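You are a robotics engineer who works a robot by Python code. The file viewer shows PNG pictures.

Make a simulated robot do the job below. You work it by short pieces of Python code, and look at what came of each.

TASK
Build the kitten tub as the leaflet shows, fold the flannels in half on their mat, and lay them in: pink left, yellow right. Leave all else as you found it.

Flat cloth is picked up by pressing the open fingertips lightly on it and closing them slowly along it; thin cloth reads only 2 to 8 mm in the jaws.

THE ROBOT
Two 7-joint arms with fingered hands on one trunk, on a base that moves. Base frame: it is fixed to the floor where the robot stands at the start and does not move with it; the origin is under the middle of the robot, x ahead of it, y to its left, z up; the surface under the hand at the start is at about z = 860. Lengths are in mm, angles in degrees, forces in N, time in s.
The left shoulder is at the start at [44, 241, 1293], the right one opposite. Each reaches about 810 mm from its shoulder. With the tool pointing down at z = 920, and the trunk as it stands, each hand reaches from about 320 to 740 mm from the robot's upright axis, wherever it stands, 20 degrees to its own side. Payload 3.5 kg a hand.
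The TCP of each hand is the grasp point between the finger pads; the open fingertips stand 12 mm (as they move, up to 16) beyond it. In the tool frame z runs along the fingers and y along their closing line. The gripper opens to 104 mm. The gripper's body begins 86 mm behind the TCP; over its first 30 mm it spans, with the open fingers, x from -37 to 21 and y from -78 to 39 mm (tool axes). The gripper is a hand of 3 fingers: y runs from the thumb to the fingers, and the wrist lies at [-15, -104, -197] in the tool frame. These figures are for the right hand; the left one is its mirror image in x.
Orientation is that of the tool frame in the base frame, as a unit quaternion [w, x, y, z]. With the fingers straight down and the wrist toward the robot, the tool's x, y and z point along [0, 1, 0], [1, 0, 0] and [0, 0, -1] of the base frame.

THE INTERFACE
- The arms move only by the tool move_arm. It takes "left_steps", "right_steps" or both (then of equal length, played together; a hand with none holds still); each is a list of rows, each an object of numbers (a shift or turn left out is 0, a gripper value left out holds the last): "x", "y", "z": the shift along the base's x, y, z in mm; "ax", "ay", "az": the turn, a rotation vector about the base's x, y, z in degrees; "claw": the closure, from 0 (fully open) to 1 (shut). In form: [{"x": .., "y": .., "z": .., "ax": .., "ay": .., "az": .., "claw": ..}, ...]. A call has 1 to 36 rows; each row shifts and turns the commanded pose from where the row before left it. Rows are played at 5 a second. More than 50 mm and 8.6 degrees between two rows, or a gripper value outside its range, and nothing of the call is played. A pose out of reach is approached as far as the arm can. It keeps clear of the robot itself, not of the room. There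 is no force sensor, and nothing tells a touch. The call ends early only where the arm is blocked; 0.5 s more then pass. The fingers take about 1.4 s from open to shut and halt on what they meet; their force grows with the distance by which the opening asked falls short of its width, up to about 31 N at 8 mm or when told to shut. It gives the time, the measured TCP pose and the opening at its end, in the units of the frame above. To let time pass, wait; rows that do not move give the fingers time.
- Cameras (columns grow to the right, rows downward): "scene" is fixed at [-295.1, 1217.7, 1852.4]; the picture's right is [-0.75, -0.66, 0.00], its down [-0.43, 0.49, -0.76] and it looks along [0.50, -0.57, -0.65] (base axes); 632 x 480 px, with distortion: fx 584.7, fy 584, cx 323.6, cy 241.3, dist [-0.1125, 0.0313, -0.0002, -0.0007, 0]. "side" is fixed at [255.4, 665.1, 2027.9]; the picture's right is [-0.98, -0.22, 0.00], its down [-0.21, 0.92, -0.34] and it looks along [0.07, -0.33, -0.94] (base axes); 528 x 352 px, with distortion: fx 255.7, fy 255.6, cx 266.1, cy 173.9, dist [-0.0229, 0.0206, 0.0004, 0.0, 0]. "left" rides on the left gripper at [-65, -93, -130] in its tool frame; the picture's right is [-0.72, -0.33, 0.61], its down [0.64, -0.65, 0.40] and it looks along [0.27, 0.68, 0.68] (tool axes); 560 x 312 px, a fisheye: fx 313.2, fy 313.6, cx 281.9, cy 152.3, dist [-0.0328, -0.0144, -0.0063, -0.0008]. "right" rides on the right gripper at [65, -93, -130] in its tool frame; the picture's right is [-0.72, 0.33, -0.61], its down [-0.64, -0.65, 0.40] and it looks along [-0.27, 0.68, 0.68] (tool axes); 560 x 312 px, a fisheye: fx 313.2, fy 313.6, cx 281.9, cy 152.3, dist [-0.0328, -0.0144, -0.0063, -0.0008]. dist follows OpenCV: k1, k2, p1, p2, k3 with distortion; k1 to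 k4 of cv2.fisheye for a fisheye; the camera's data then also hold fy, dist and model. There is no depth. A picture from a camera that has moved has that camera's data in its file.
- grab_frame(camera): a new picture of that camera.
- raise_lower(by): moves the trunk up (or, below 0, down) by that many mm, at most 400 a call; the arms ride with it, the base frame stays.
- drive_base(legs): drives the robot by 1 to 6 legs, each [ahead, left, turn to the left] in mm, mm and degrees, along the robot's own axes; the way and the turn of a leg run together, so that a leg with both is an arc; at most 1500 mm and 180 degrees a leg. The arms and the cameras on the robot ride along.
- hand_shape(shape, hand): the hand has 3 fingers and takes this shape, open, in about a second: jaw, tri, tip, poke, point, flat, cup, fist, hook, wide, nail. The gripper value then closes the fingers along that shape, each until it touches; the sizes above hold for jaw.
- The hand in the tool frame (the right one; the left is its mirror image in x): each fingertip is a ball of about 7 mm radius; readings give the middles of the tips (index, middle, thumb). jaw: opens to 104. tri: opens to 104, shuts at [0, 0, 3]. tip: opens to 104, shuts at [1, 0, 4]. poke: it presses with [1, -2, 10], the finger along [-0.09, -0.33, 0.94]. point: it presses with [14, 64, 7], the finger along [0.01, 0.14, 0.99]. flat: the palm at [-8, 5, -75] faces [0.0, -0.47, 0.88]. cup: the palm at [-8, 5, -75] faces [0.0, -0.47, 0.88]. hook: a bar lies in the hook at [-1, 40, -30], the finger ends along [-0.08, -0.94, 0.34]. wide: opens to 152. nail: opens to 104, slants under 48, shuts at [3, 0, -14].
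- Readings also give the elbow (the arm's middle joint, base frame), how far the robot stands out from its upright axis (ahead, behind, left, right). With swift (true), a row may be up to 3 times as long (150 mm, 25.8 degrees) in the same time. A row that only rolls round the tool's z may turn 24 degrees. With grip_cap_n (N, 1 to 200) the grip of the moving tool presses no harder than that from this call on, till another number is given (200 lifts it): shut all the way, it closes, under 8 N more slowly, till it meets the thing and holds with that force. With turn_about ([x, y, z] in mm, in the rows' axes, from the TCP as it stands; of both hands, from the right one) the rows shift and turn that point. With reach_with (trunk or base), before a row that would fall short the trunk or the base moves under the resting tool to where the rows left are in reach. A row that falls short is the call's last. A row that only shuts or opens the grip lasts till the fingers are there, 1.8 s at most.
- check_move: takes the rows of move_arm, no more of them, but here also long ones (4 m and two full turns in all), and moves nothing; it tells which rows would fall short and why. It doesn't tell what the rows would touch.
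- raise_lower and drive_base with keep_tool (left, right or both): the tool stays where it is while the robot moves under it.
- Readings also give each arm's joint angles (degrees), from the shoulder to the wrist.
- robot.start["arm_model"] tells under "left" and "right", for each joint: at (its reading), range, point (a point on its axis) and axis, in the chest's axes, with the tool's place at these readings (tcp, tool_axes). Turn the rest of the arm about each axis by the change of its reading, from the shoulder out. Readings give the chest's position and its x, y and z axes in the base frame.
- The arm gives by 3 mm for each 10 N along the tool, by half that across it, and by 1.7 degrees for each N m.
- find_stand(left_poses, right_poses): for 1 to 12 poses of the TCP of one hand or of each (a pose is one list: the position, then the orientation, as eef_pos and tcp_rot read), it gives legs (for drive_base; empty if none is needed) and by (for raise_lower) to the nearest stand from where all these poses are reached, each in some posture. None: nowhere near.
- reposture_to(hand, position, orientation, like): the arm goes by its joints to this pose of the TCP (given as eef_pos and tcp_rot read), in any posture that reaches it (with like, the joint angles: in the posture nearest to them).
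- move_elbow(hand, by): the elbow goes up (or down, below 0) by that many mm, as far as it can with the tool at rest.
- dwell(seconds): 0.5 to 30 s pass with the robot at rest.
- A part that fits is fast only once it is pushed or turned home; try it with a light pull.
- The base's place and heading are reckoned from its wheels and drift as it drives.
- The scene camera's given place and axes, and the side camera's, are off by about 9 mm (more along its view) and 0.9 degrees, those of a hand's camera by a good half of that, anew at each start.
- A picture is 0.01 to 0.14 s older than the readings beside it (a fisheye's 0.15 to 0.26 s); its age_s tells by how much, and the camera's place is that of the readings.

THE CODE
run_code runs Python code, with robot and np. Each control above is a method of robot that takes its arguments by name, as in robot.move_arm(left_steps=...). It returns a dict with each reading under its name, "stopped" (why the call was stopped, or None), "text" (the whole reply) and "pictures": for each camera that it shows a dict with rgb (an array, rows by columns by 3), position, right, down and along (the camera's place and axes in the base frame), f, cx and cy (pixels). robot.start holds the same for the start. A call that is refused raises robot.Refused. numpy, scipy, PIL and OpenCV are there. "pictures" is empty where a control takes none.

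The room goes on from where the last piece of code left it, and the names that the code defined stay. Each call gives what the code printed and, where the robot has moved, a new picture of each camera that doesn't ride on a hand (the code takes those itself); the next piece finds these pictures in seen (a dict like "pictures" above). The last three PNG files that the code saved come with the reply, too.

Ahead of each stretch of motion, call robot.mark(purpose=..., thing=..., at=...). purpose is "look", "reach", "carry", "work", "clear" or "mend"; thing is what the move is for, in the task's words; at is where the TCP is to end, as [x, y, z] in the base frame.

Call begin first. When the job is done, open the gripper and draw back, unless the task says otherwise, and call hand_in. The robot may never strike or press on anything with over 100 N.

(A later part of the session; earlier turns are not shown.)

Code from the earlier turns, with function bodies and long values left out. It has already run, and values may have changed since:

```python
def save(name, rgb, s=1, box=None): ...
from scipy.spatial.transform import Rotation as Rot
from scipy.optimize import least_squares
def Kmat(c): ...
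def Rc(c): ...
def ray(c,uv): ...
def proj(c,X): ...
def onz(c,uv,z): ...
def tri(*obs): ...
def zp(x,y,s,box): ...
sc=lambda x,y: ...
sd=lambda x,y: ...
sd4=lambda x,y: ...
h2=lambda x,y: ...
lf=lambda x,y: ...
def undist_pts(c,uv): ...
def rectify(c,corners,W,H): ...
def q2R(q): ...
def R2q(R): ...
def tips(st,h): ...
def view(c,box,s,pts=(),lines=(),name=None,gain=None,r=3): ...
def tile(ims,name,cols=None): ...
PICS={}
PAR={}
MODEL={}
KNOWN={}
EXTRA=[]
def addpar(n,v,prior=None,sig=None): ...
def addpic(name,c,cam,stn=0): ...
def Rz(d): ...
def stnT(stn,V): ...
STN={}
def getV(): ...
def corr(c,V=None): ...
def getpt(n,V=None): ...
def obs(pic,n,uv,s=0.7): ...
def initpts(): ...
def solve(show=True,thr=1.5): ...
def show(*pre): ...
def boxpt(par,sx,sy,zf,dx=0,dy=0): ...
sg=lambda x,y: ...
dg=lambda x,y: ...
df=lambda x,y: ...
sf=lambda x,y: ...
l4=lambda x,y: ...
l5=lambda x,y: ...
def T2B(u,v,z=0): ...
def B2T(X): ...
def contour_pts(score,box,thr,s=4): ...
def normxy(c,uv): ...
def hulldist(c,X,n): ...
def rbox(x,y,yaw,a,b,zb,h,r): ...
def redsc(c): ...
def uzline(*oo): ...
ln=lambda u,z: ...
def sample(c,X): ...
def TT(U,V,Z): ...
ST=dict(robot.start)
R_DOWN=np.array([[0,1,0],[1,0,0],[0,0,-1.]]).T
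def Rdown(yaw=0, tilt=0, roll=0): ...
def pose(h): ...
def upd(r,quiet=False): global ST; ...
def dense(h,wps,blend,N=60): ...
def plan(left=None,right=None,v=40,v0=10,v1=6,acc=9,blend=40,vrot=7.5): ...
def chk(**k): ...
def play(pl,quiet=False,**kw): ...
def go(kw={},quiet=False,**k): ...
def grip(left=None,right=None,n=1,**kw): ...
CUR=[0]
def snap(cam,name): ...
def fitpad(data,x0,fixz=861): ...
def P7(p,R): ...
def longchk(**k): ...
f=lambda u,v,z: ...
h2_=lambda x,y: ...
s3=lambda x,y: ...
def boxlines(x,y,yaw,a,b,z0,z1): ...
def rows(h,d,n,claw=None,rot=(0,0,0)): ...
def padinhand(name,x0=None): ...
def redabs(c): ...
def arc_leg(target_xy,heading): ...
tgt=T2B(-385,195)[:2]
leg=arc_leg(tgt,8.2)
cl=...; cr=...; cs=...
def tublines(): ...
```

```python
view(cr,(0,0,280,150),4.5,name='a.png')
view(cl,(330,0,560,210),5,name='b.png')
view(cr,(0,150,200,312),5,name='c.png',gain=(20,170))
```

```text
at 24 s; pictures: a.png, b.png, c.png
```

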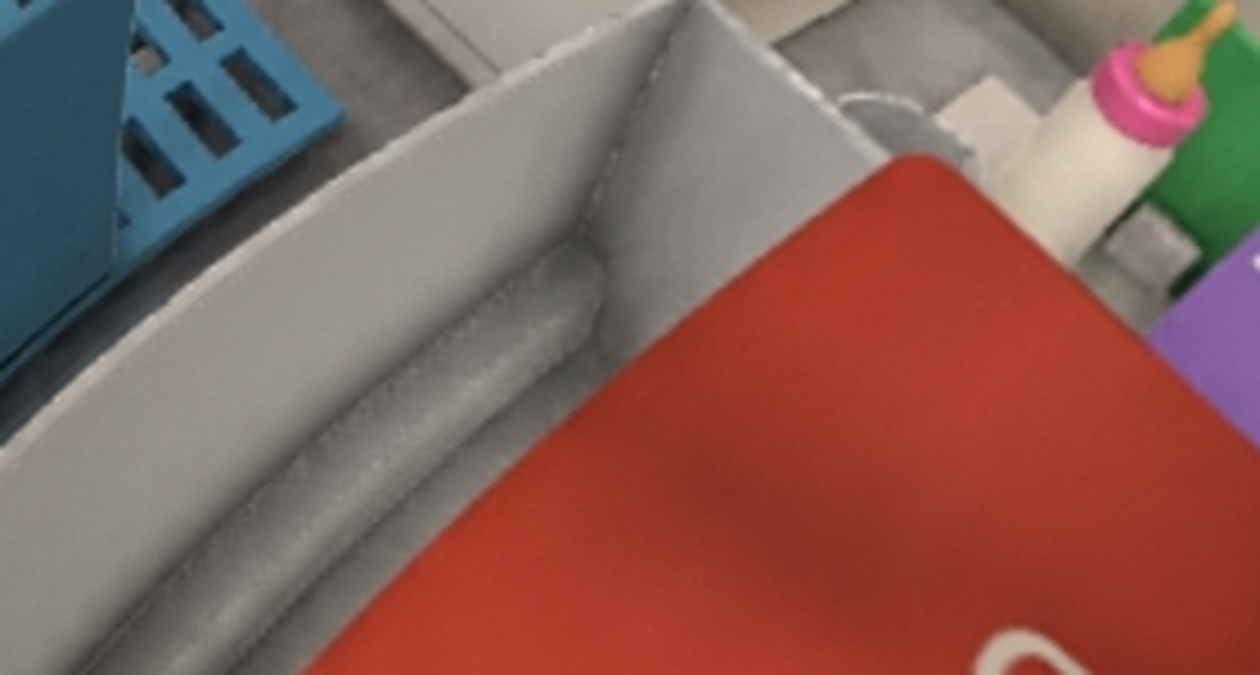

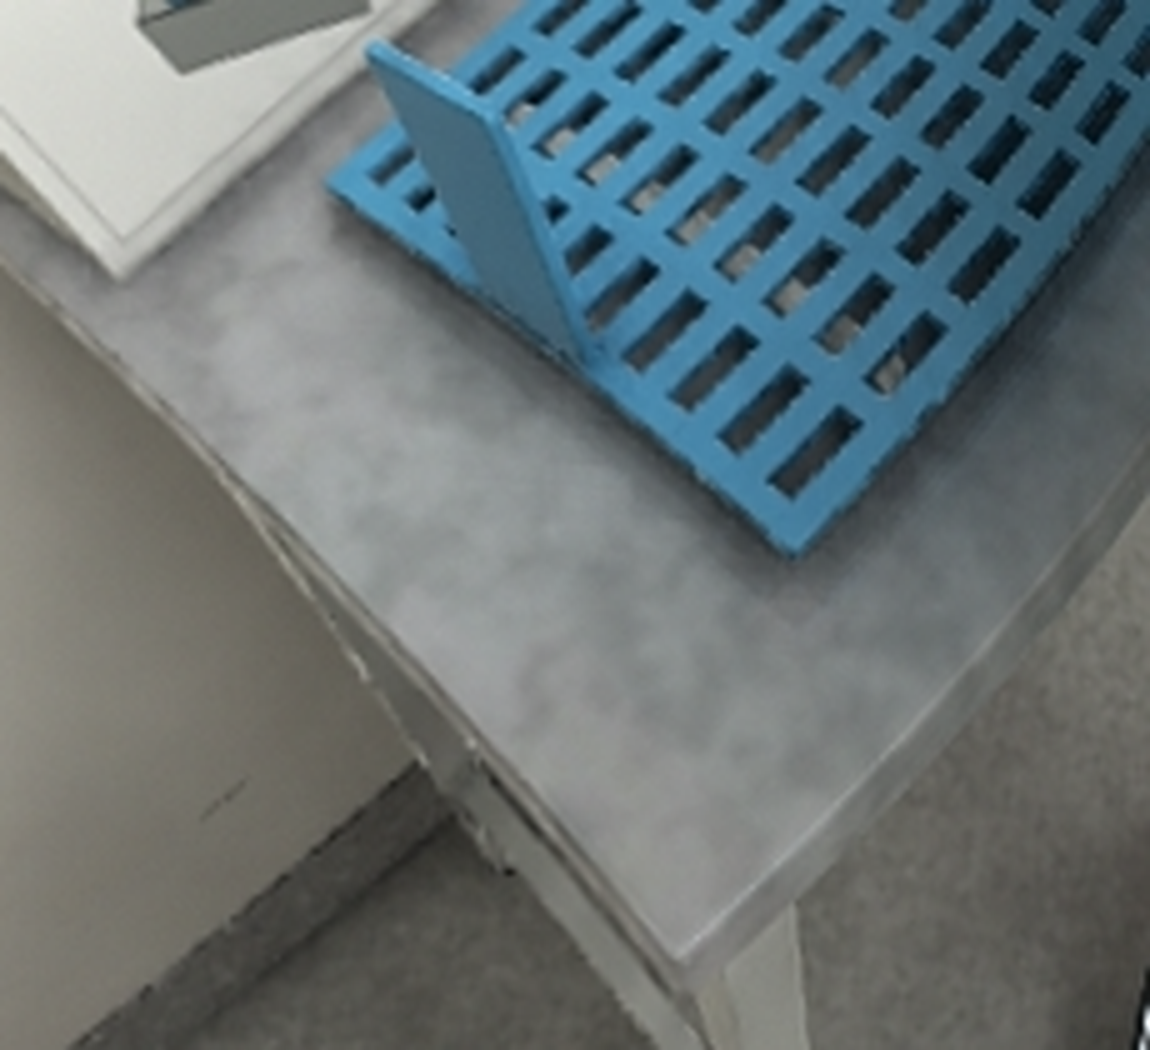

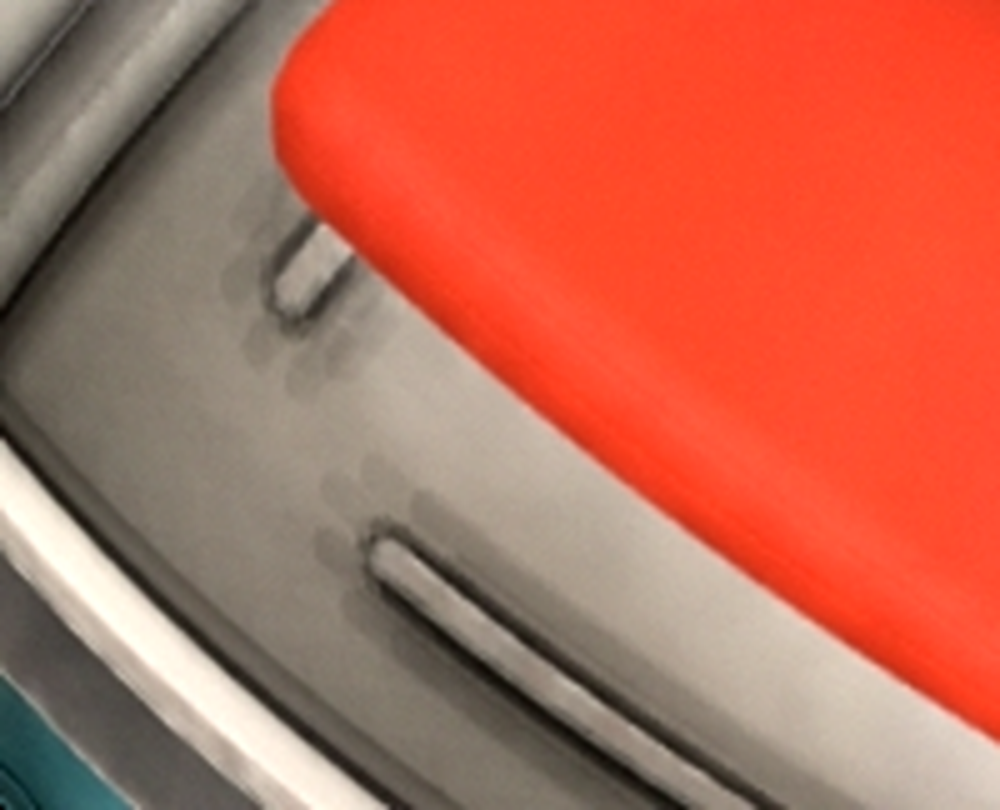

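```python
LOBS=[]
def lobs(pic,a,b,uvs,s=0.7):
    c=PICS[pic]; d=ray(c,np.array(uvs,float).reshape(-1,2))@Rc(c).T
    LOBS.append((pic,a,b,d,s))
def lres(V):
    r=[]; cc={}
    for pic,a,b,d,s in LOBS:
        if pic not in cc: c=corr(pic,V); cc[pic]=(c,Rc(c))
        c,R=cc[pic]; n=np.cross(getpt(a,V)-c['position'],getpt(b,V)-c['position']); n=R@n/np.linalg.norm(n)
        r.append(d@n*c['f']/s)
    return np.concatenate(r) if r else np.zeros(0)
EXTRA.append(lres)
a8=lambda x,y: zp(x,y,4.5,(0,0)); b8=lambda x,y: zp(x,y,5,(330,0)); c8=lambda x,y: zp(x,y,5,(0,150))
obs('R8','gridFR',a8(344,112)); obs('R8','trayFL',a8(991,74)); obs('R8','botTip',a8(1224,12),1.5); obs('R8','crdTL',zp(675,90,2.3,(0,0)),1)
obs('L8','gridFL',b8(323,181)); obs('L8','gridNL',b8(793,549)); obs('L8','tabL_F',b8(372,47)); obs('L8','tabL_N',b8(491,112)); obs('L8','leafBL',b8(121,281)); obs('L8','tableNL',b8(680,962),1)
lobs('R8','tubTFL','tubTNL',[a8(0,446),a8(200,279),a8(420,124),a8(600,23)])
lobs('R8','tubTFL','tubTFR',[a8(720,3),a8(800,72),a8(886,152)])
lobs('R8','tubTNL','tubTNR',[c8(0,510),c8(130,672),c8(275,808)],1.5)
addpar('ridge',[70,106,870,69,49],sig=5)
def tubpt(fn):
    def f(V):
        u,v,z=fn(V); p=V['tub']; q=Rz(p[2])@np.array([u,v,0]); return np.array([p[0]+q[0],p[1]+q[1],z])
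    return f
MODEL['rN_L']=tubpt(lambda V:(-V['ridge'][0],V['ridge'][3],V['ridge'][2])); MODEL['rN_R']=tubpt(lambda V:(-V['ridge'][0],-V['ridge'][3],V['ridge'][2]))
MODEL['rF_L']=tubpt(lambda V:(V['ridge'][0],V['ridge'][3],V['ridge'][2])); MODEL['rF_R']=tubpt(lambda V:(V['ridge'][0],-V['ridge'][3],V['ridge'][2]))
MODEL['rL_N']=tubpt(lambda V:(-V['ridge'][4],V['ridge'][1],V['ridge'][2])); MODEL['rL_F']=tubpt(lambda V:(V['ridge'][4],V['ridge'][1],V['ridge'][2])); MODEL['rR_N']=tubpt(lambda V:(-V['ridge'][4],-V['ridge'][1],V['ridge'][2]))
for n,uv in dict(rL_F=(517,347),rL_N=(760,500),rF_L=(533,236),rF_R=(722,3),rN_L=(877,437),rN_R=(1028,145),rR_N=(1016,70)).items(): obs('L0',n,l4(*uv),1)
obs('R8','rL_N',c8(286,305),1); obs('R8','rN_L',c8(378,547),1); lobs('R8','rN_L','rN_R',[c8(550,683),c8(700,795)])
t=tips(PICS['S8']['st'],'right'); KNOWN['R8_t2']=(t[2],1); obs('S8','R8_t2',zp(873,483,6,(270,130)),1)
t=tips(PICS['L8']['st'],'left'); KNOWN['L8_t0']=(t[0],1); KNOWN['L8_t1']=(t[1],1)
obs('L8','L8_t1',zp(560,357,2.3,(0,0)),1.5); obs('L8','L8_t0',zp(602,319,2.3,(0,0)),2)
solve(); show('cam','z','tub','grid','stn','ridge','p_tab'); print(lres(getV()))
def W2R(X):
    Rs,ts=stnT(CUR[0],getV()); return (np.array(X,float)-ts)@Rs
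def R2W(X):
    Rs,ts=stnT(CUR[0],getV()); return np.array(X,float)@Rs.T+ts
def TR(u,v,z): return W2R(T2B(u,v,z))
def R2T(X): return B2T(R2W(X))
def YAW(): return PAR['tub']['v'][2]-(PAR['stn%d'%CUR[0]]['v'][2] if CUR[0] else 0)
print(TR(0,0,0),YAW())
cr=corr('R8')
def onv(c,uv,v):
    o=B2T(c['position']); d=ray(c,uv)@Rz(PAR['tub']['v'][2]); return o+d*(v-o[1])/d[1]
def onu(c,uv,u):
    o=B2T(c['position']); d=ray(c,uv)@Rz(PAR['tub']['v'][2]); return o+d*(u-o[0])/d[0]
print('ledge at wall',onv(cr,a8(350,410),160.5),onv(cr,a8(150,590),160.5),onv(cr,a8(570,238),160.5))
print('ledge',onv(corr('S8'),zp(960,497,6,(270,130)),-160.5))
```

```text
cost 44.7 nobs 125
cam_scene [ 0.26  0.67  0.54 -3.64 -3.56 -9.78] +- [0.1 0.2 0.2 3.7 3.4 3.7]
cam_side [ 0.84  0.12 -0.17  2.17 -2.12 -1.74] +- [0.2 0.3 0.2 5.8 5.1 2.6]
cam_left [-0.29 -0.11 -0.3   2.73  3.2   1.93] +- [0.2 0.2 0.2 1.2 1.  1.5]
cam_right [ 0.4  -0.56  0.44 -4.61  3.9   1.52] +- [0.2 0.3 0.2 1.3 1.1 1.5]
z0 [861.53] +- [1.6]
tub [344.92 268.56   8.21 108.36 163.13 963.85] +- [1.2 1.2 0.2 0.5 0.9 1.2]
grid [290.02 655.51   8.    93.85 157.53 877.56] +- [1.5 1.2 0.2 0.5 0.6 1.5]
p_tabL_F [286.73 812.42 967.14] +- [2.2 1.5 1.7]
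p_tabL_N [247.4  805.89 967.14] +- [2.1 1.5 1.7]
p_tabR_F [330.75 505.11 967.14] +- [1.8 1.3 1.7]
p_tabR_N [292.01 497.6  967.14] +- [2.4 2.5 1.8]
p_tableNL [117.82 871.65 861.48] +- [2.  1.8 1.6]
zmat [859.85] +- [1.7]
ztray [865.21] +- [1.8]
stn1 [-0.85 -3.56 -0.53] +- [1.2 1.6 0.2]
ridge [ 69.82 104.45 872.17  68.55  49.52] +- [0.6 0.9 1.8 0.9 0.7]
[ 0.6 -0.9  0.3  0.2 -0.2 -0.7 -0.1 -2.6 -0.3  0.4 -0.2  1.4]
[347.  275.9   0. ] 8.734212391541366
ledge at wall [ 35.5 160.5 888.7] [-21.5 160.5 890.8] [104.3 160.5 889.5]
ledge [ -42.6 -160.5  887.8]
at 24 s; pictures: none, as the robot has not moved
```

```python
x,e=padinhand('R8'); print(x,e)
Rpl=Rdown(YAW()-x[5],tilt=3.0)
off=Rz(YAW())@np.array([-x[0],-x[1],0])
tp=TR(0,0,0)+off
go(right=[(tp+[0,0,975],Rpl),(tp+[0,0,893],Rpl)],v=22,v0=5,v1=5,acc=4,blend=15)
print(ST['right_fingertips'])
cr=snap('right','R9'); x,e=padinhand('R9'); p,R=pose('right'); print(x,e,'pad centre in tub frame',R2T(p+R@R_DOWN@x[:3]))
rl=[[getpt(a),getpt(b)] for a,b in[('rN_L','rN_R'),('rF_L','rF_R'),('rL_N','rL_F')]]
view(cr,(0,0,560,312),2.3,tips(ST,'right'),rl,name='a.png')
cd=snap('side','D9'); view(cd,(230,125,305,215),11,name='b.png')
```

```text
[-7.2 -7.7 -0.8  0.1  1.8 -0.5] 0.4
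left [  89.2  976.1 1062.5] yaw 8.9 z [-0.001, -0.002, -1.0] w 103.6 q [-32.4, 38.4, 70.6, 123.5, 74.3, -90.0, -15.9]
right [351.4 284.7 893.3] yaw 9.2 z [0.047, 0.009, -0.999] w 116.3 q [13.7, 41.0, -44.4, 126.4, 3.5, -77.1, 56.4]
t 26.6 base [-64.0, 406.4, 9.0] chest [-37.7, 411.3, 1294.3]
[[6.3, 63.7, -1.2], [-11.1, 63.0, 3.6], [1.1, -73.4, -5.1]]
[-7.7 -9.2  5.3  0.7  6.   0.7] 13.9 pad centre in tub frame [ -2.2  -1.3 898.2]
at 27 s; pictures: scene, side, a.png, b.png
```

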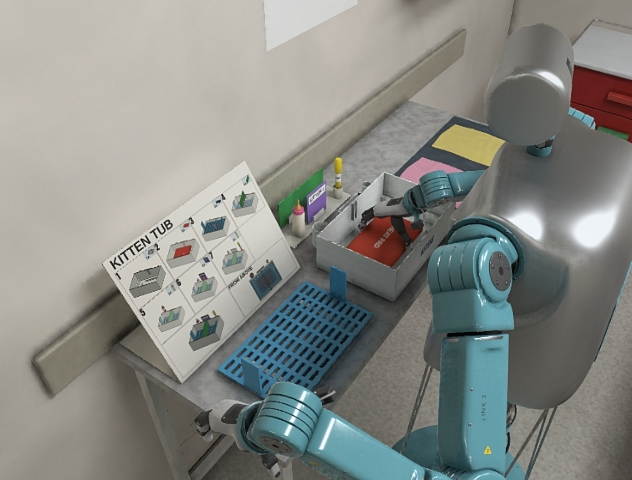

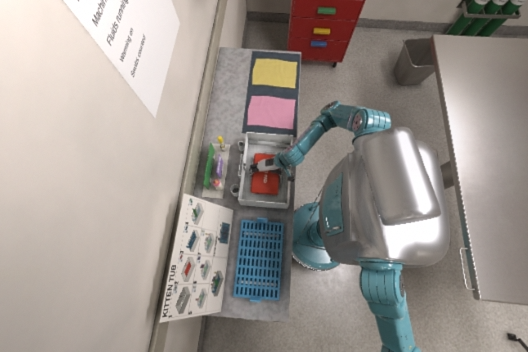

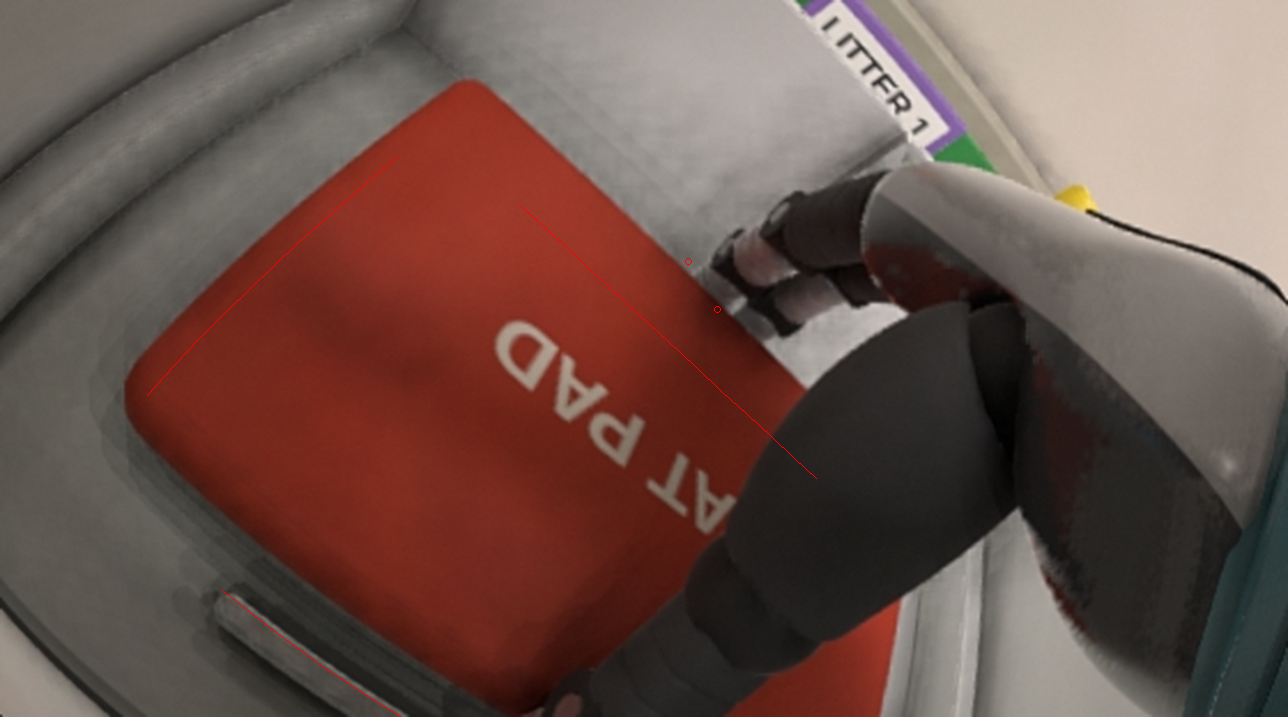

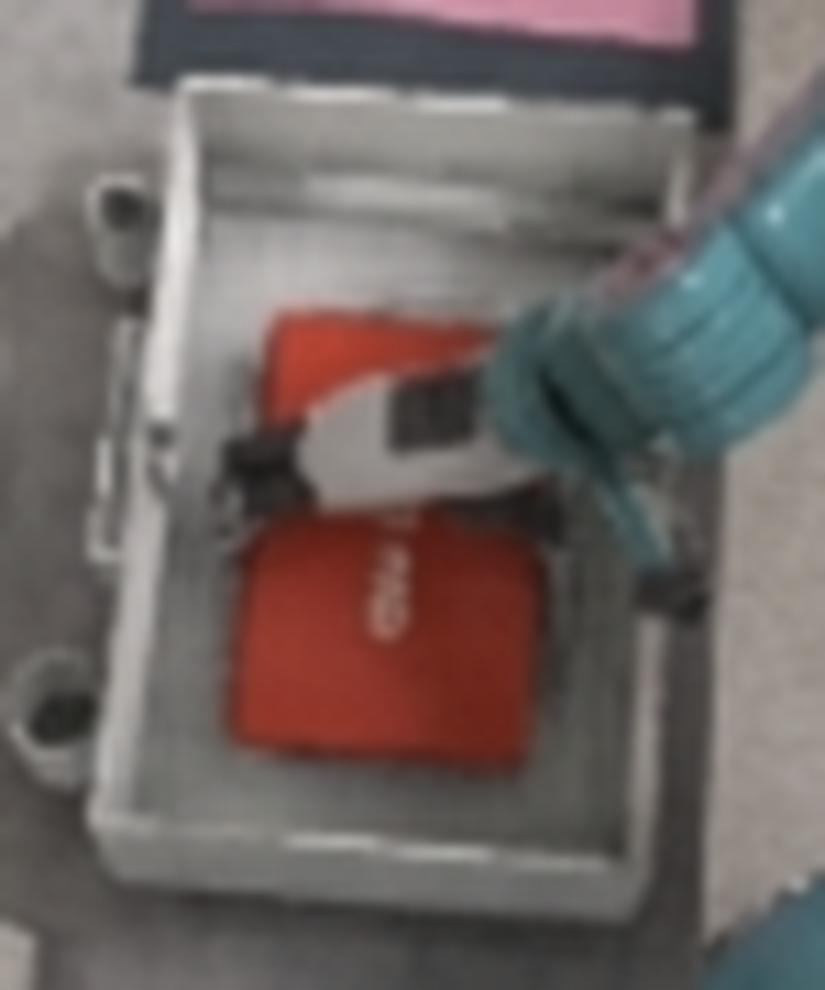

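```python
def wpose(name,h):
    st=PICS[name]['st']; Rs,ts=stnT(PICS[name]['stn'],getV()); return Rs@np.array(st[h+'_eef_pos'])+ts, Rs@q2R(st[h+'_tcp_rot'])
def wt(h): return R2W(tips(ST,h))
def padinhand(name):
    c=corr(name); p,R=wpose(name,'right')
    f_=c['rgb'].astype(float); sc_=100*(f_[...,0]-np.maximum(f_[...,1],f_[...,2]))/(f_[...,0]+5)
    sc_=np.minimum(redabs(c)+12,sc_+20)
    pts=contour_pts(sc_,(30,10,420,312),52)
    m=((pts[:,0]<300)&(pts[:,1]<290)&(pts[:,0]+pts[:,1]*0.9<470))|((pts[:,0]>380)&(pts[:,1]>268)&(pts[:,1]<305))
    n=normxy(c,pts[m][::6]); B=rbox(0,0,0,63.3,98,-9.7,19.4,9.3)
    def f(x):
        X=(B@Rot.from_rotvec(np.radians(x[3:])).as_matrix().T+x[:3])@R_DOWN@R.T+p
        return hulldist(c,X,n)
    s=least_squares(f,np.zeros(6),loss='soft_l1',f_scale=0.5); x=s.x
    return x,round(np.std(s.fun),2),B2T(p+R@R_DOWN@x[:3])
print(padinhand('R8')); print(padinhand('R9'))
obs('R9','rN_L',zp(222,599,2.3,(0,0)),1); lobs('R9','rN_L','rN_R',[zp(300,658,2.3,(0,0)),zp(370,703,2.3,(0,0))])
solve(); show('cam','z','tub','stn','ridge')
print(padinhand('R8')); print(padinhand('R9'))
```

```text
(array([-3.9, -0.8, -0.8,  0.1,  1.8,  0. ]), np.float64(0.42), array([   0.5,   -2.6, 1004. ]))
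(array([-3.5, -0.1, -1.4, -0.3,  0.3, -0.4]), np.float64(0.33), array([  2.3,   7.9, 891.8]))
cost 46.4 nobs 126
cam_scene [  0.28   0.64   0.57  -4.3   -3.84 -10.01] +- [0.1 0.2 0.2 3.7 3.4 3.6]
cam_side [ 0.83  0.09 -0.16  1.71 -2.04 -1.92] +- [0.2 0.3 0.2 5.7 5.1 2.6]
cam_left [-0.26 -0.15 -0.33  2.62  3.12  1.96] +- [0.2 0.2 0.2 1.2 1.  1.5]
cam_right [ 0.53 -0.54  0.5  -4.49  3.32  1.37] +- [0.2 0.3 0.2 1.1 1.1 1.5]
z0 [861.43] +- [1.5]
tub [344.85 268.36   8.23 108.31 163.38 963.77] +- [1.2 1.2 0.2 0.5 0.9 1.2]
zmat [859.63] +- [1.7]
ztray [864.81] +- [1.8]
stn1 [-0.53 -3.53 -0.5 ] +- [1.2 1.6 0.2]
ridge [ 70.03 104.64 871.59  68.41  49.49] +- [0.5 0.9 1.7 0.9 0.7]
(array([-4.2, -0.8, -0.6,  0. ,  2. ,  0. ]), np.float64(0.42), array([   0.7,   -2.3, 1004.2]))
(array([-3.2,  0.2, -1. , -0.3,  0.4, -0.4]), np.float64(0.33), array([  3.1,   8.6, 892.1]))
at 27 s; pictures: none, as the robot has not moved
```

```python
p,R=pose('right'); d=Rz(YAW())@np.array([-2.8,-8.3,0]); q=p+d
go(right=[([q[0],q[1],887],None),([q[0],q[1],879.0],None)],v=6,v0=4,v1=3,blend=3)
cr=snap('right','R10'); print(padinhand('R10'),ST['right_fingertips'])
view(cr,(0,0,560,312),2.3,wt('right'),rl,name='a.png')
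```

```text
left [  88.9  976.1 1062.5] yaw 8.9 z [-0.001, -0.002, -1.0] w 103.6 q [-32.4, 38.5, 70.7, 123.5, 74.4, -90.1, -15.8]
right [352.2 276.3 881.1] yaw 9.2 z [0.062, 0.011, -0.998] w 116.3 q [12.5, 42.6, -44.9, 125.1, 2.2, -73.8, 57.8]
t 27.7 base [-63.9, 406.4, 9.0] chest [-37.2, 413.5, 1292.7]
(array([-2.2,  1.7, -0.6, -0.6,  2.5,  0.9]), np.float64(1.03), array([  3.6,   1.6, 880.4])) [[6.7, 64.4, -0.5], [-11.1, 63.0, 3.6], [0.7, -71.6, -5.4]]
at 28 s; pictures: scene, side, a.png
```

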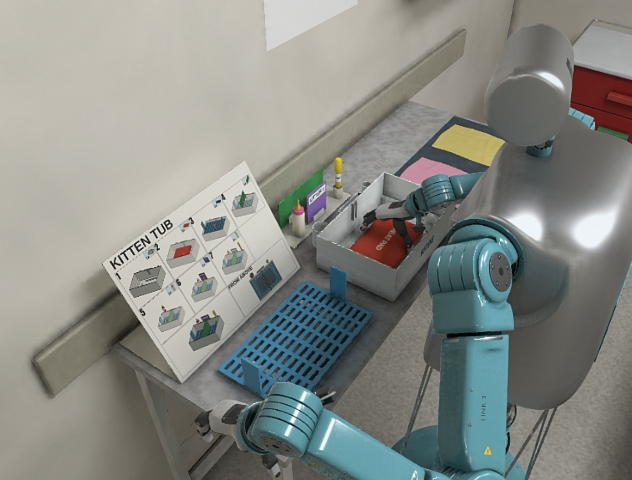

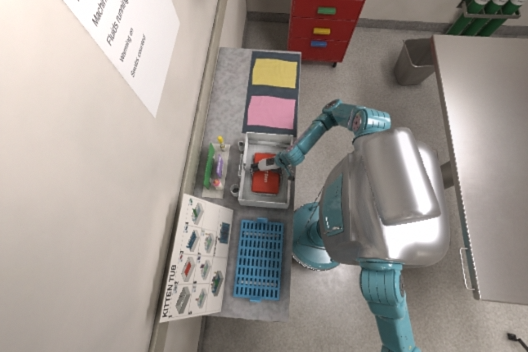

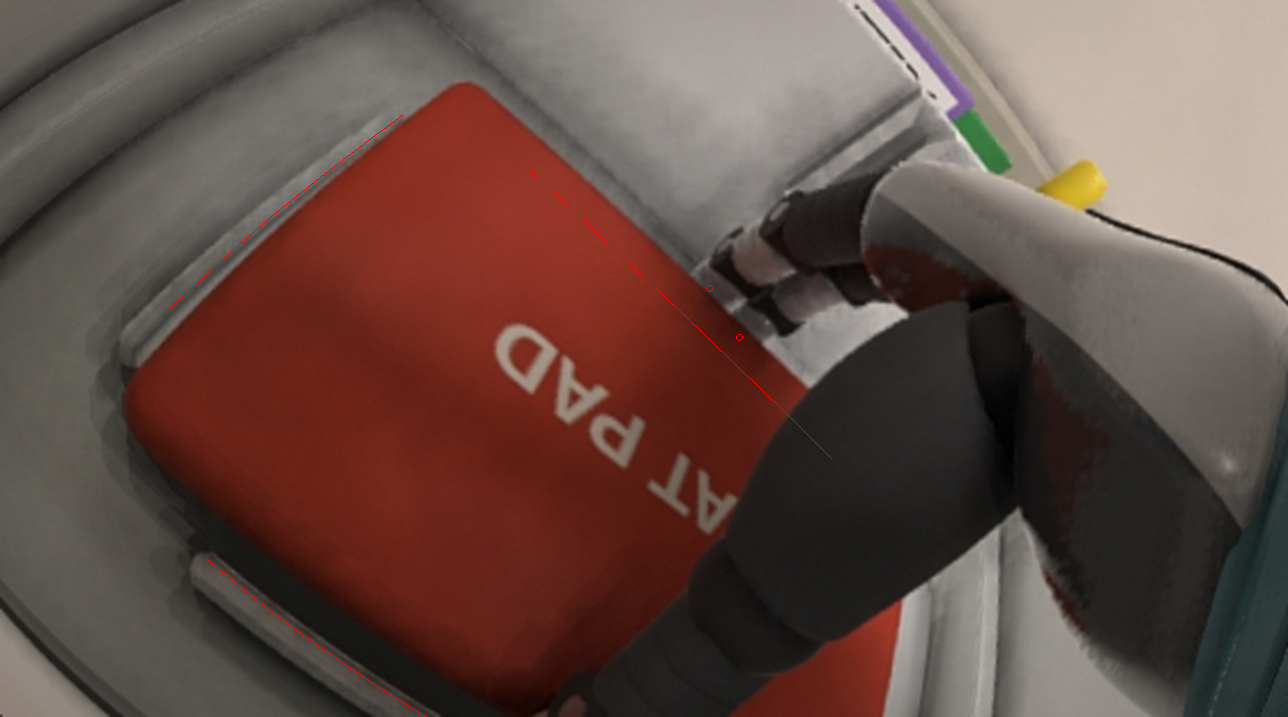

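```python
robot.mark(purpose='clear',thing='heat pad',at=[float(v) for v in TR(0,20,1030)])
grip(right=0.08,n=1,quiet=True); print(ST['right_width'],ST['right_fingertips'])
cr=snap('right','R11'); a=view(cr,(0,0,560,312),2,wt('right'),rl,name='a.png')
p,R=pose('right')
go(right=[(p+[0,0,45],None,0.08),(TR(0,0,1000),Rdown(YAW()),0.25),(TR(0,35,1035),Rdown(YAW()+12),0.4)],v=35,v0=8,v1=12,blend=25)
cr=snap('right','R12'); view(cr,(0,0,560,312),2.3,wt('right'),rl+tublines(),name='b.png')
cd=snap('side','D12'); view(cd,(195,125,305,215),10,name='c.png')
```

```text
141.6 [[6.1, 76.8, -8.9], [-10.7, 78.9, -7.4], [0.3, -78.6, -9.2]]
left [  89.   976.1 1062.5] yaw 8.9 z [-0.001, -0.002, -1.0] w 103.6 q [-32.4, 38.4, 70.6, 123.5, 74.3, -90.0, -15.9]
right [ 339.8  309.8 1034.4] yaw 20.5 z [0.004, -0.001, -1.0] w 96.1 q [32.7, 38.5, -38.1, 140.7, 28.8, -101.2, 47.1]
t 31.4 base [-64.0, 406.4, 9.0] chest [-37.4, 411.8, 1295.2]
at 31 s; pictures: scene, side, a.png, b.png, c.png
```

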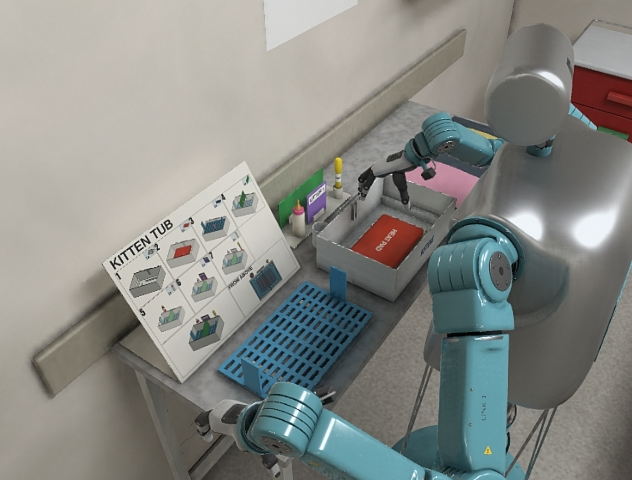

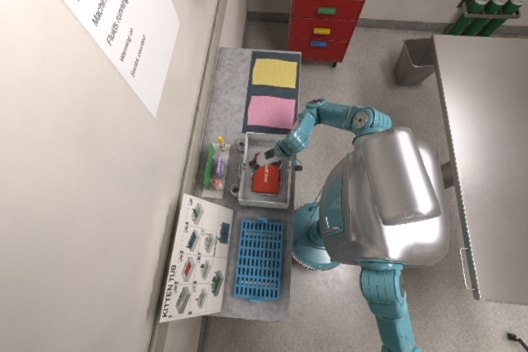

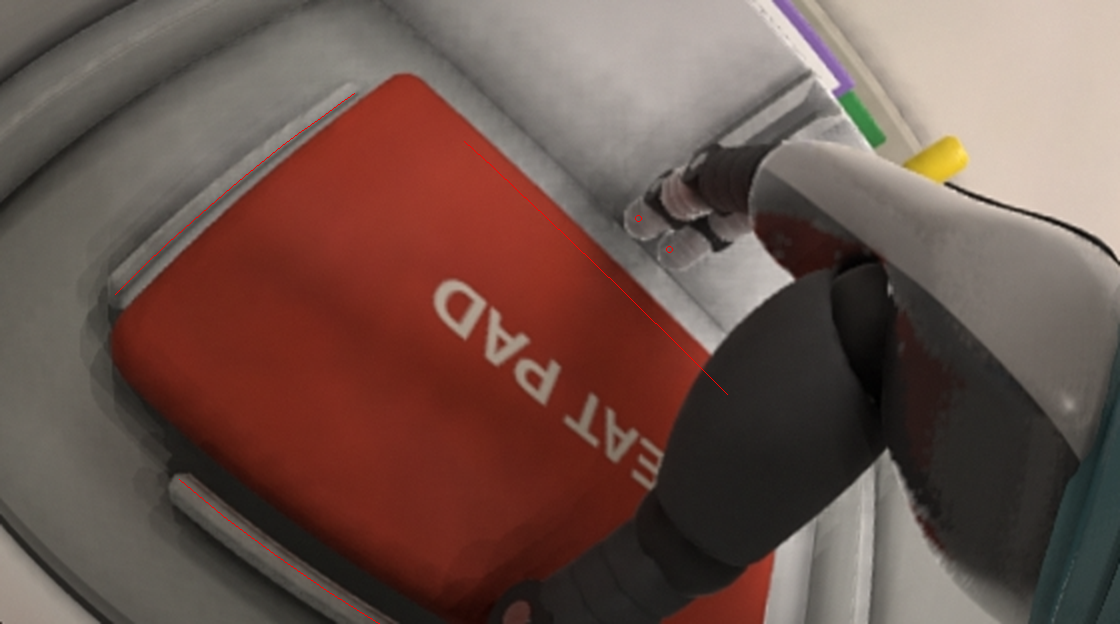

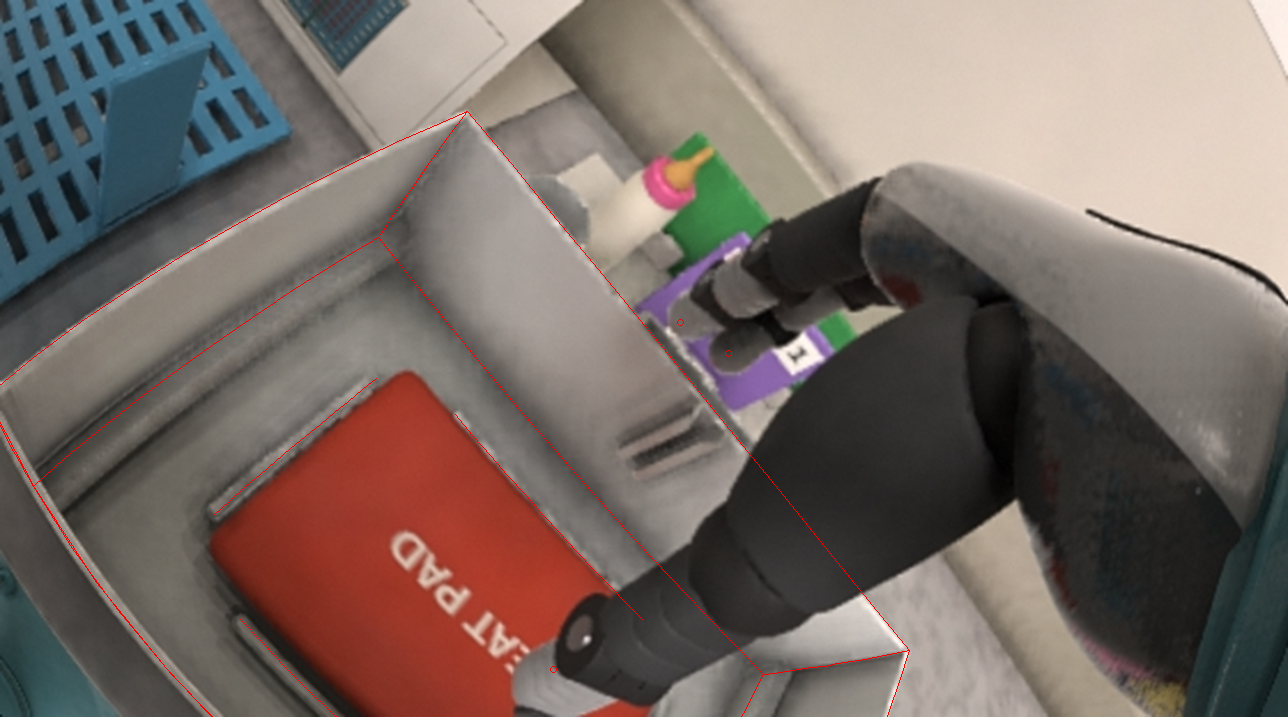

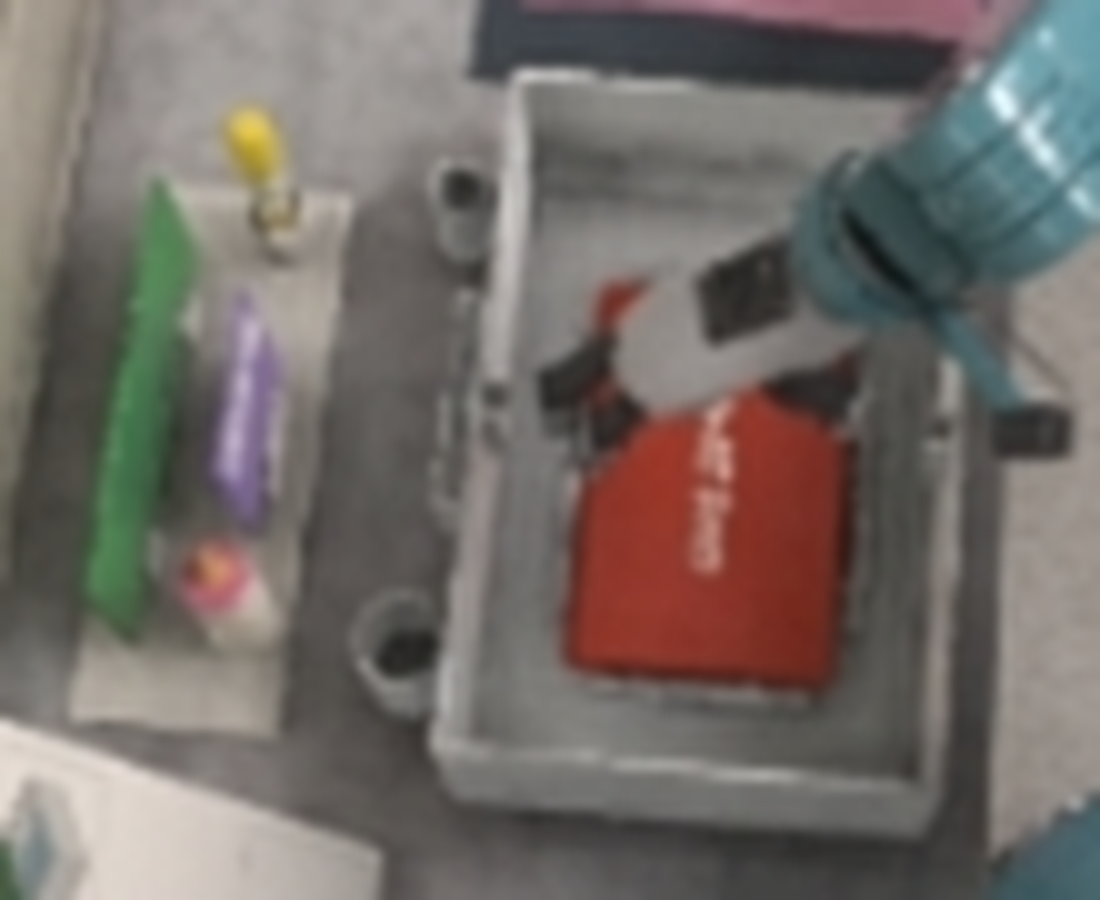

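```python
cs=snap('scene','S12')
def padsc(c):
    f_=c['rgb'].astype(float); return np.minimum(redabs(c)+12,100*(f_[...,0]-np.maximum(f_[...,1],f_[...,2]))/(f_[...,0]+5)+20)
def padworld(items):
    dat=[]
    for nm,box,good in items:
        c=corr(nm); pts=contour_pts(padsc(c),box,52); dat.append((c,normxy(c,pts[good(pts)][::5])))
    B=rbox(0,0,0,63.3,98,-9.7,19.4,9.3); t=PAR['tub']['v']
    def f(x):
        X=(B@Rot.from_rotvec(np.radians(x[3:])).as_matrix().T+x[:3])@Rz(t[2]).T+[t[0],t[1],0]
        return np.concatenate([hulldist(c,X,n) for c,n in dat])
    s=least_squares(f,[0,0,874,0,0,0],loss='soft_l1',f_scale=0.5); return s.x,np.std(s.fun)
iR12=('R12',(70,140,300,312),lambda p:(p[:,1]<250)|((p[:,0]<190)&(p[:,1]<305)))
iR11=('R11',(30,10,420,312),lambda p:((p[:,0]<300)&(p[:,1]<290)&(p[:,0]+p[:,1]*0.9<470))|((p[:,0]>380)&(p[:,1]>282)&(p[:,1]<305)))
print(padworld([iR12])); print(padworld([iR11])); print(padworld([iR11,iR12]))
view(corr('R12'),(0,0,240,180),5,name='a.png')
view(corr('R12'),(215,40,400,225),6,name='b.png')
view(cs,(270,140,470,310),6,name='c.png')
```

```text
(array([  2.7,   1.9, 875.2,   0.6,   1.5,   0.8]), np.float64(0.22734386254126882))
(array([  2.3,   0.1, 881.4,   0.6,   4.1,   1.9]), np.float64(1.236327474376713))
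(array([  2.5,   0.4, 880.5,   0.6,   3.6,   1.7]), np.float64(1.2283077058593972))
at 31 s; pictures: a.png, b.png, c.png
```

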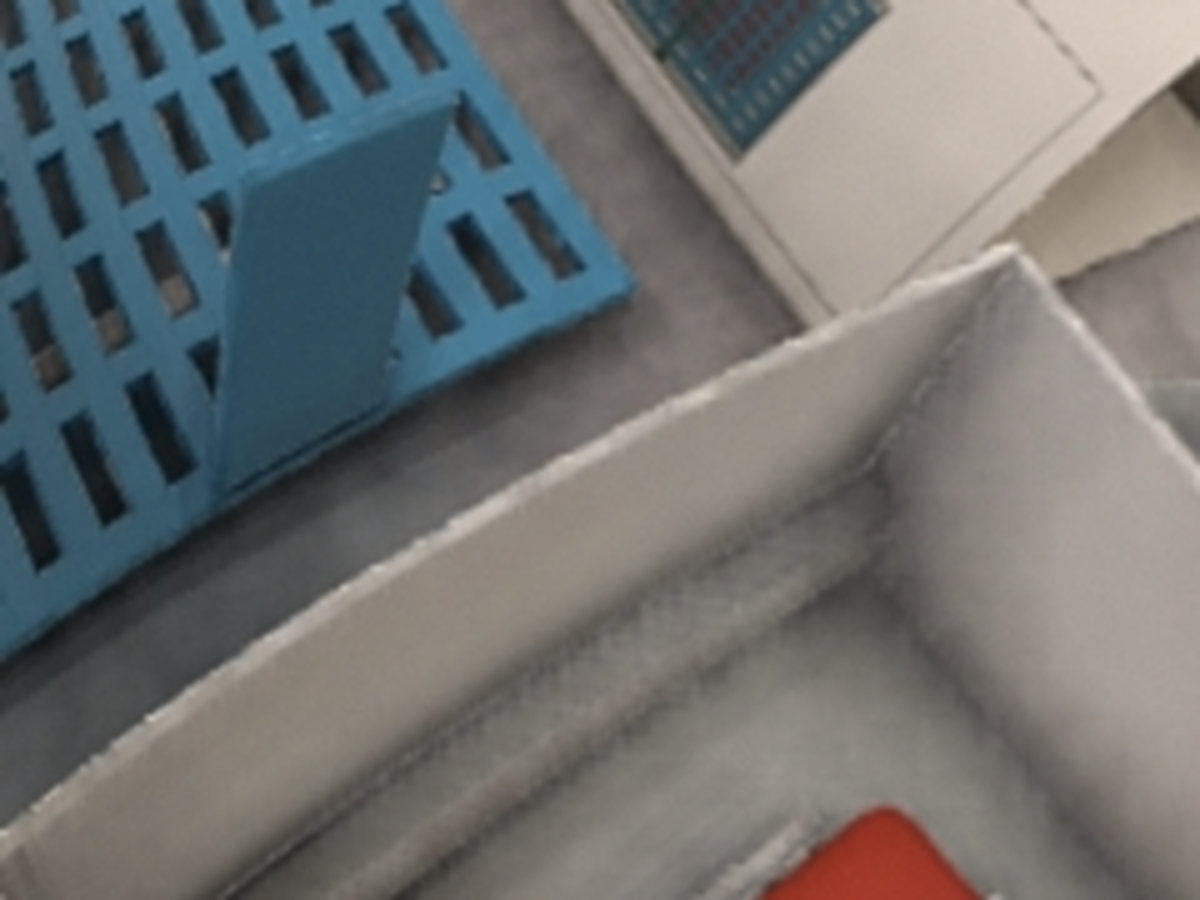

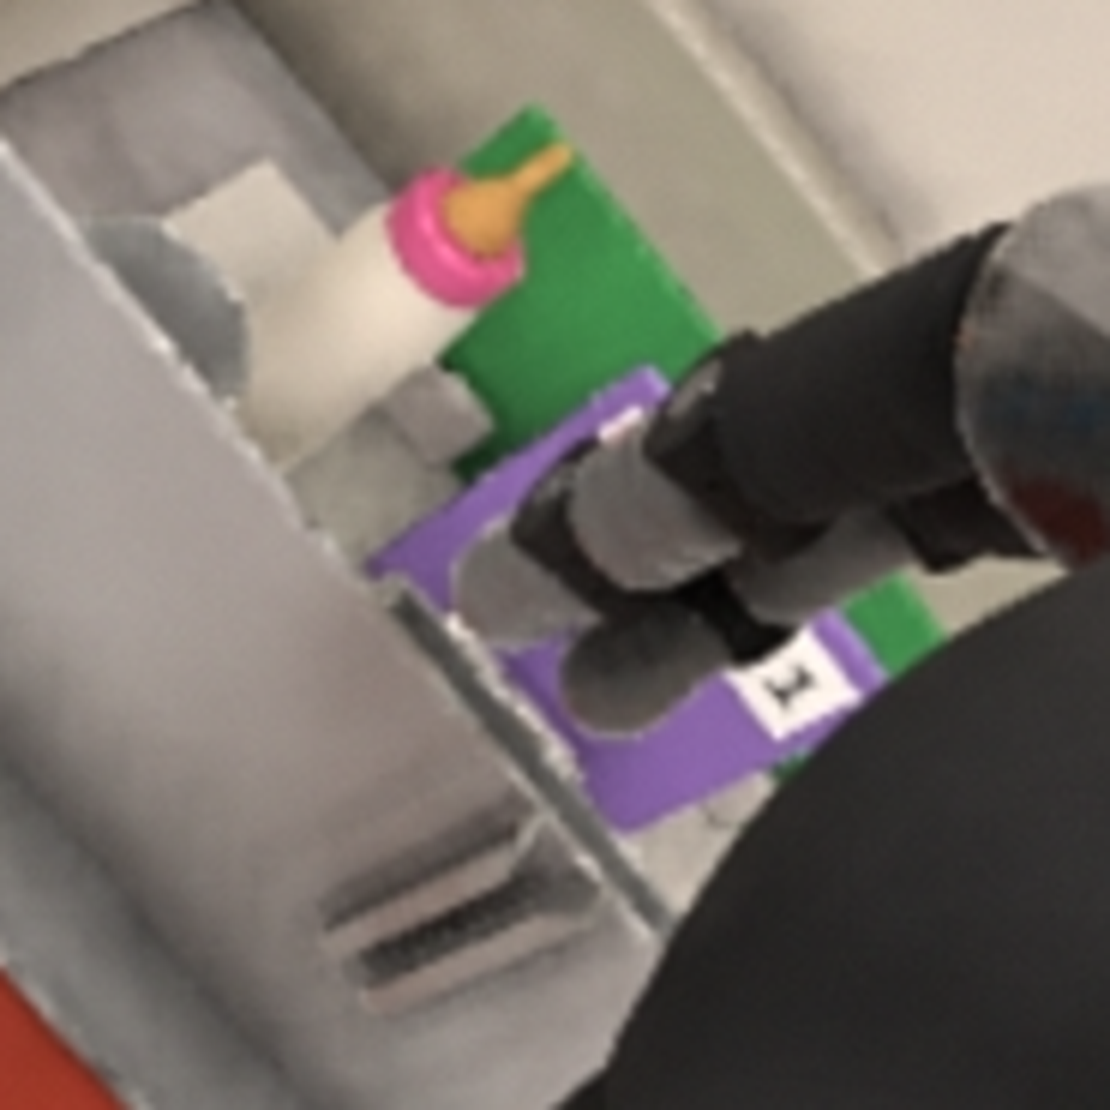

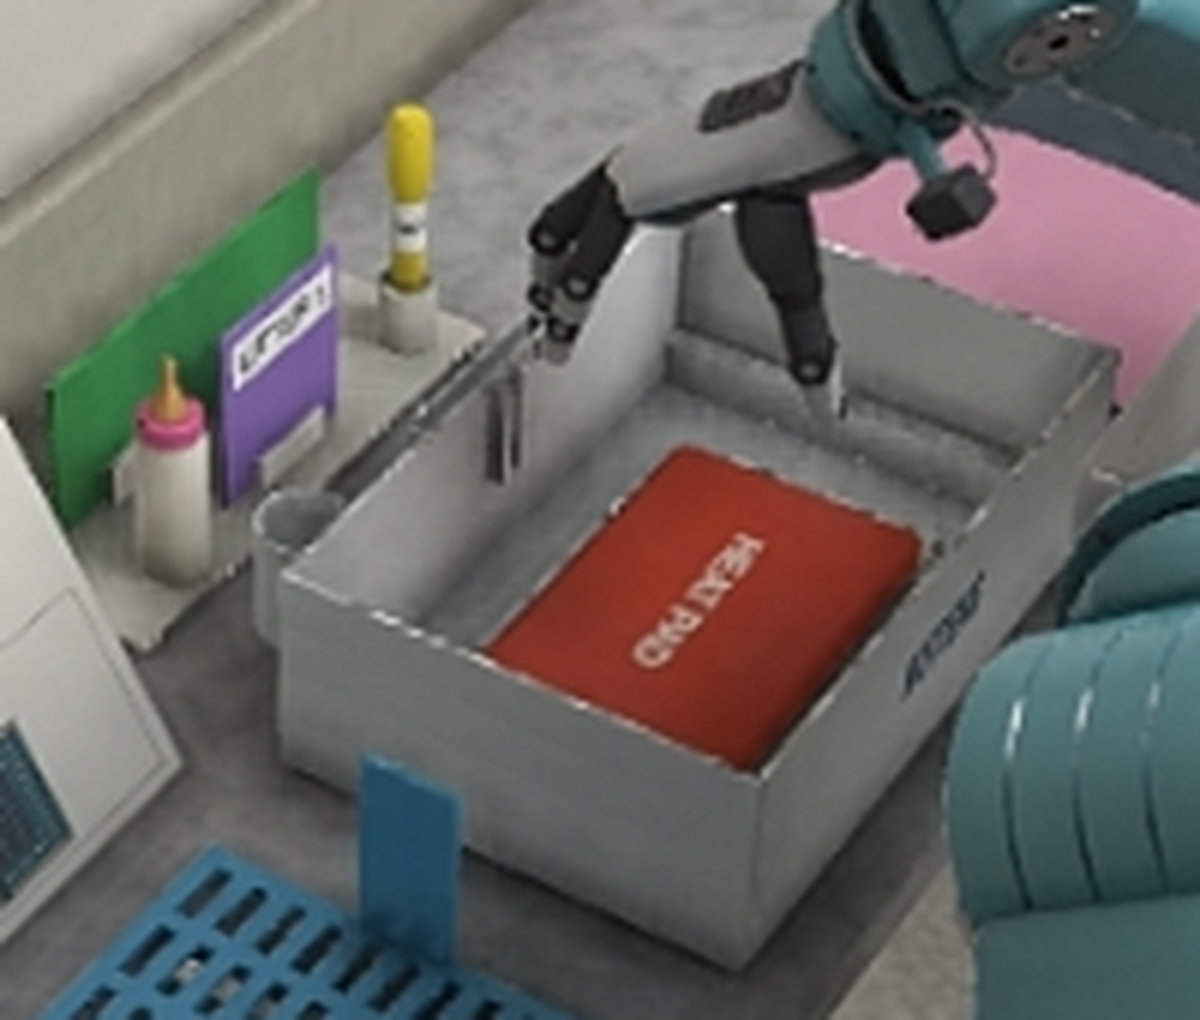

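```python
a12=lambda x,y: zp(x,y,5,(0,0)); b12=lambda x,y: zp(x,y,6,(215,40)); s12=lambda x,y: zp(x,y,6,(270,140))
obs('R12','tubTFL',a12(1011,241)); obs('R12','gridFR',a12(636,280)); obs('R12','tabR_F',a12(452,92),1); obs('R12','tabR_N',a12(244,176),1)
obs('R12','tubTFR',zp(909,651,2.3,(0,0)),1)
lobs('R12','tubTFL','tubTNL',[a12(0,830),a12(330,590),a12(600,433),a12(850,308)]); lobs('R12','tubTFL','tubTFR',[a12(1100,345),a12(1195,463)])
obs('R12','trayFL',b12(268,157)); obs('R12','botTip',b12(562,157),1.5); obs('R12','grnTL',b12(535,104),1); obs('R12','crdTL',b12(648,367),1)
obs('R12','rN_L',zp(238,619,2.3,(0,0)),1); obs('R12','rL_N',zp(213,513,2.3,(0,0)),1); obs('R12','rL_F',zp(376,376,2.3,(0,0)),1); obs('R12','rF_L',zp(457,412,2.3,(0,0)),1)
t=tips(PICS['R12']['st'],'right')
for i in range(3): KNOWN['R12_t%d'%i]=(t[i],1)
obs('R12','R12_t1',b12(622,677),1.5); obs('R12','R12_t0',b12(508,590),2); obs('S12','R12_t0',s12(556,347),1)
obs('S12','tubTNR',s12(1121,350),1); obs('S12','tubTFL',s12(281,573)); obs('S12','tubTNL',s12(759,780)); obs('S12','tubBNL',s12(738,972))
solve(); show('cam','z','tub','grid','stn','ridge'); print(lres(getV()))
for n in ['tabL_F','tabL_N','tabR_F','tabR_N','gridFL','gridNL','gridFR','gridNR','botTip','grnTL','grnTR','crdTL','crdTR']: print(n,B2T(getpt(n)))
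cr=corr('R12'); cs=corr('S12')
print('guide bottom L',B2T(tri((cr,b12(338,945)),(cs,s12(499,486)))[0]),'R',B2T(tri((cr,b12(368,1000)),(cs,s12(517,470)))[0]))
for uv in[(330,932),(350,960),(363,990),(378,1012),(512,848),(518,872),(535,912),(560,932),(540,820),(600,885)]: print(uv,onu(cr,b12(*uv),97),onu(cr,b12(*uv),105))
print(padworld([iR12,('S12',(345,205,430,275),lambda p:(p[:,1]<245))]))
print('ledge',onv(cr,a12(600,607),160.5),onv(cr,a12(250,875),160.5),onv(cs,s12(900,405),-160.5))
```

```text
cost 54.2 nobs 146
cam_scene [ 0.29  0.6   0.6  -4.99 -3.88 -8.44] +- [0.1 0.1 0.2 3.5 3.3 3.3]
cam_side [ 0.81  0.07 -0.16  1.49 -1.52 -1.  ] +- [0.2 0.3 0.2 5.6 5.1 2.5]
cam_left [-0.26 -0.23 -0.31  2.3   3.15  2.06] +- [0.2 0.2 0.2 1.2 1.  1.4]
cam_right [ 0.62 -0.57  0.48 -5.23  3.44  0.93] +- [0.2 0.2 0.2 0.9 0.8 1.3]
z0 [861.43] +- [1.4]
tub [344.53 268.44   8.24 107.9  163.37 963.64] +- [1.1 1.  0.2 0.5 0.7 1. ]
grid [289.59 655.22   8.    93.63 157.32 877.59] +- [1.5 1.1 0.2 0.5 0.6 1.4]
zmat [859.56] +- [1.7]
ztray [864.89] +- [1.7]
stn1 [ 0.2  -4.35 -0.44] +- [1.  1.5 0.2]
ridge [ 70.07 104.52 872.76  68.28  49.58] +- [0.5 0.8 1.5 0.7 0.5]
[ 0.7 -1.   0.1 -0.3 -0.6 -1.  -0.5 -2.5 -0.1  0.5 -0.7  1.   0.6 -0.6 -0.1  0.3  0.4  0.7  0.3  0.8]
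tabL_F [ 20.3 546.4 967.2]
tabL_N [-19.4 545.5 967.2]
tabR_F [ 20.5 235.7 967.1]
tabR_N [-21.  235.5 967.3]
gridFL [ 95.3 547.6 877.6]
gridNL [-91.9 548.4 877.6]
gridFR [ 94.  233.  877.6]
gridNR [-93.2 233.7 877.6]
botTip [216.6  88.7 976.1]
grnTL [269.9 102.  950.5]
grnTR [ 267.8 -101.8  950.5]
crdTL [219.3  43.4 960.3]
crdTR [217.6 -41.  960.2]
guide bottom L [103.2   3.3 904.9] R [ 99.9  -7.4 906.9]
(330, 932) [ 97.    8.4 915.2] [105.    5.6 905.7]
(350, 960) [ 97.    2.1 914.4] [105.   -0.8 904.8]
(363, 990) [ 97.   -4.  911.7] [105.   -7.2 902. ]
(378, 1012) [ 97.   -9.  910.8] [105.  -12.4 901.1]
(512, 848) [ 97.    7.3 961.6] [105.    4.5 953.9]
(518, 872) [ 97.    3.3 959.2] [105.    0.4 951.5]
(535, 912) [ 97.   -4.1 956.5] [105.   -7.3 948.6]
(560, 932) [ 97.   -9.  957.9] [105.  -12.4 950.1]
(540, 820) [ 97.    9.3 969.9] [105.    6.6 962.5]
(600, 885) [ 97.   -4.5 970.9] [105.   -7.8 963.6]
(array([  3. ,   1.1, 874. ,   0.4,   1. ,   0.8]), np.float64(0.2544311445154347))
ledge [ 26.9 160.5 897.3] [-58.6 160.5 885.3] [ -11.8 -160.5  892.7]
at 31 s; pictures: none, as the robot has not moved
```

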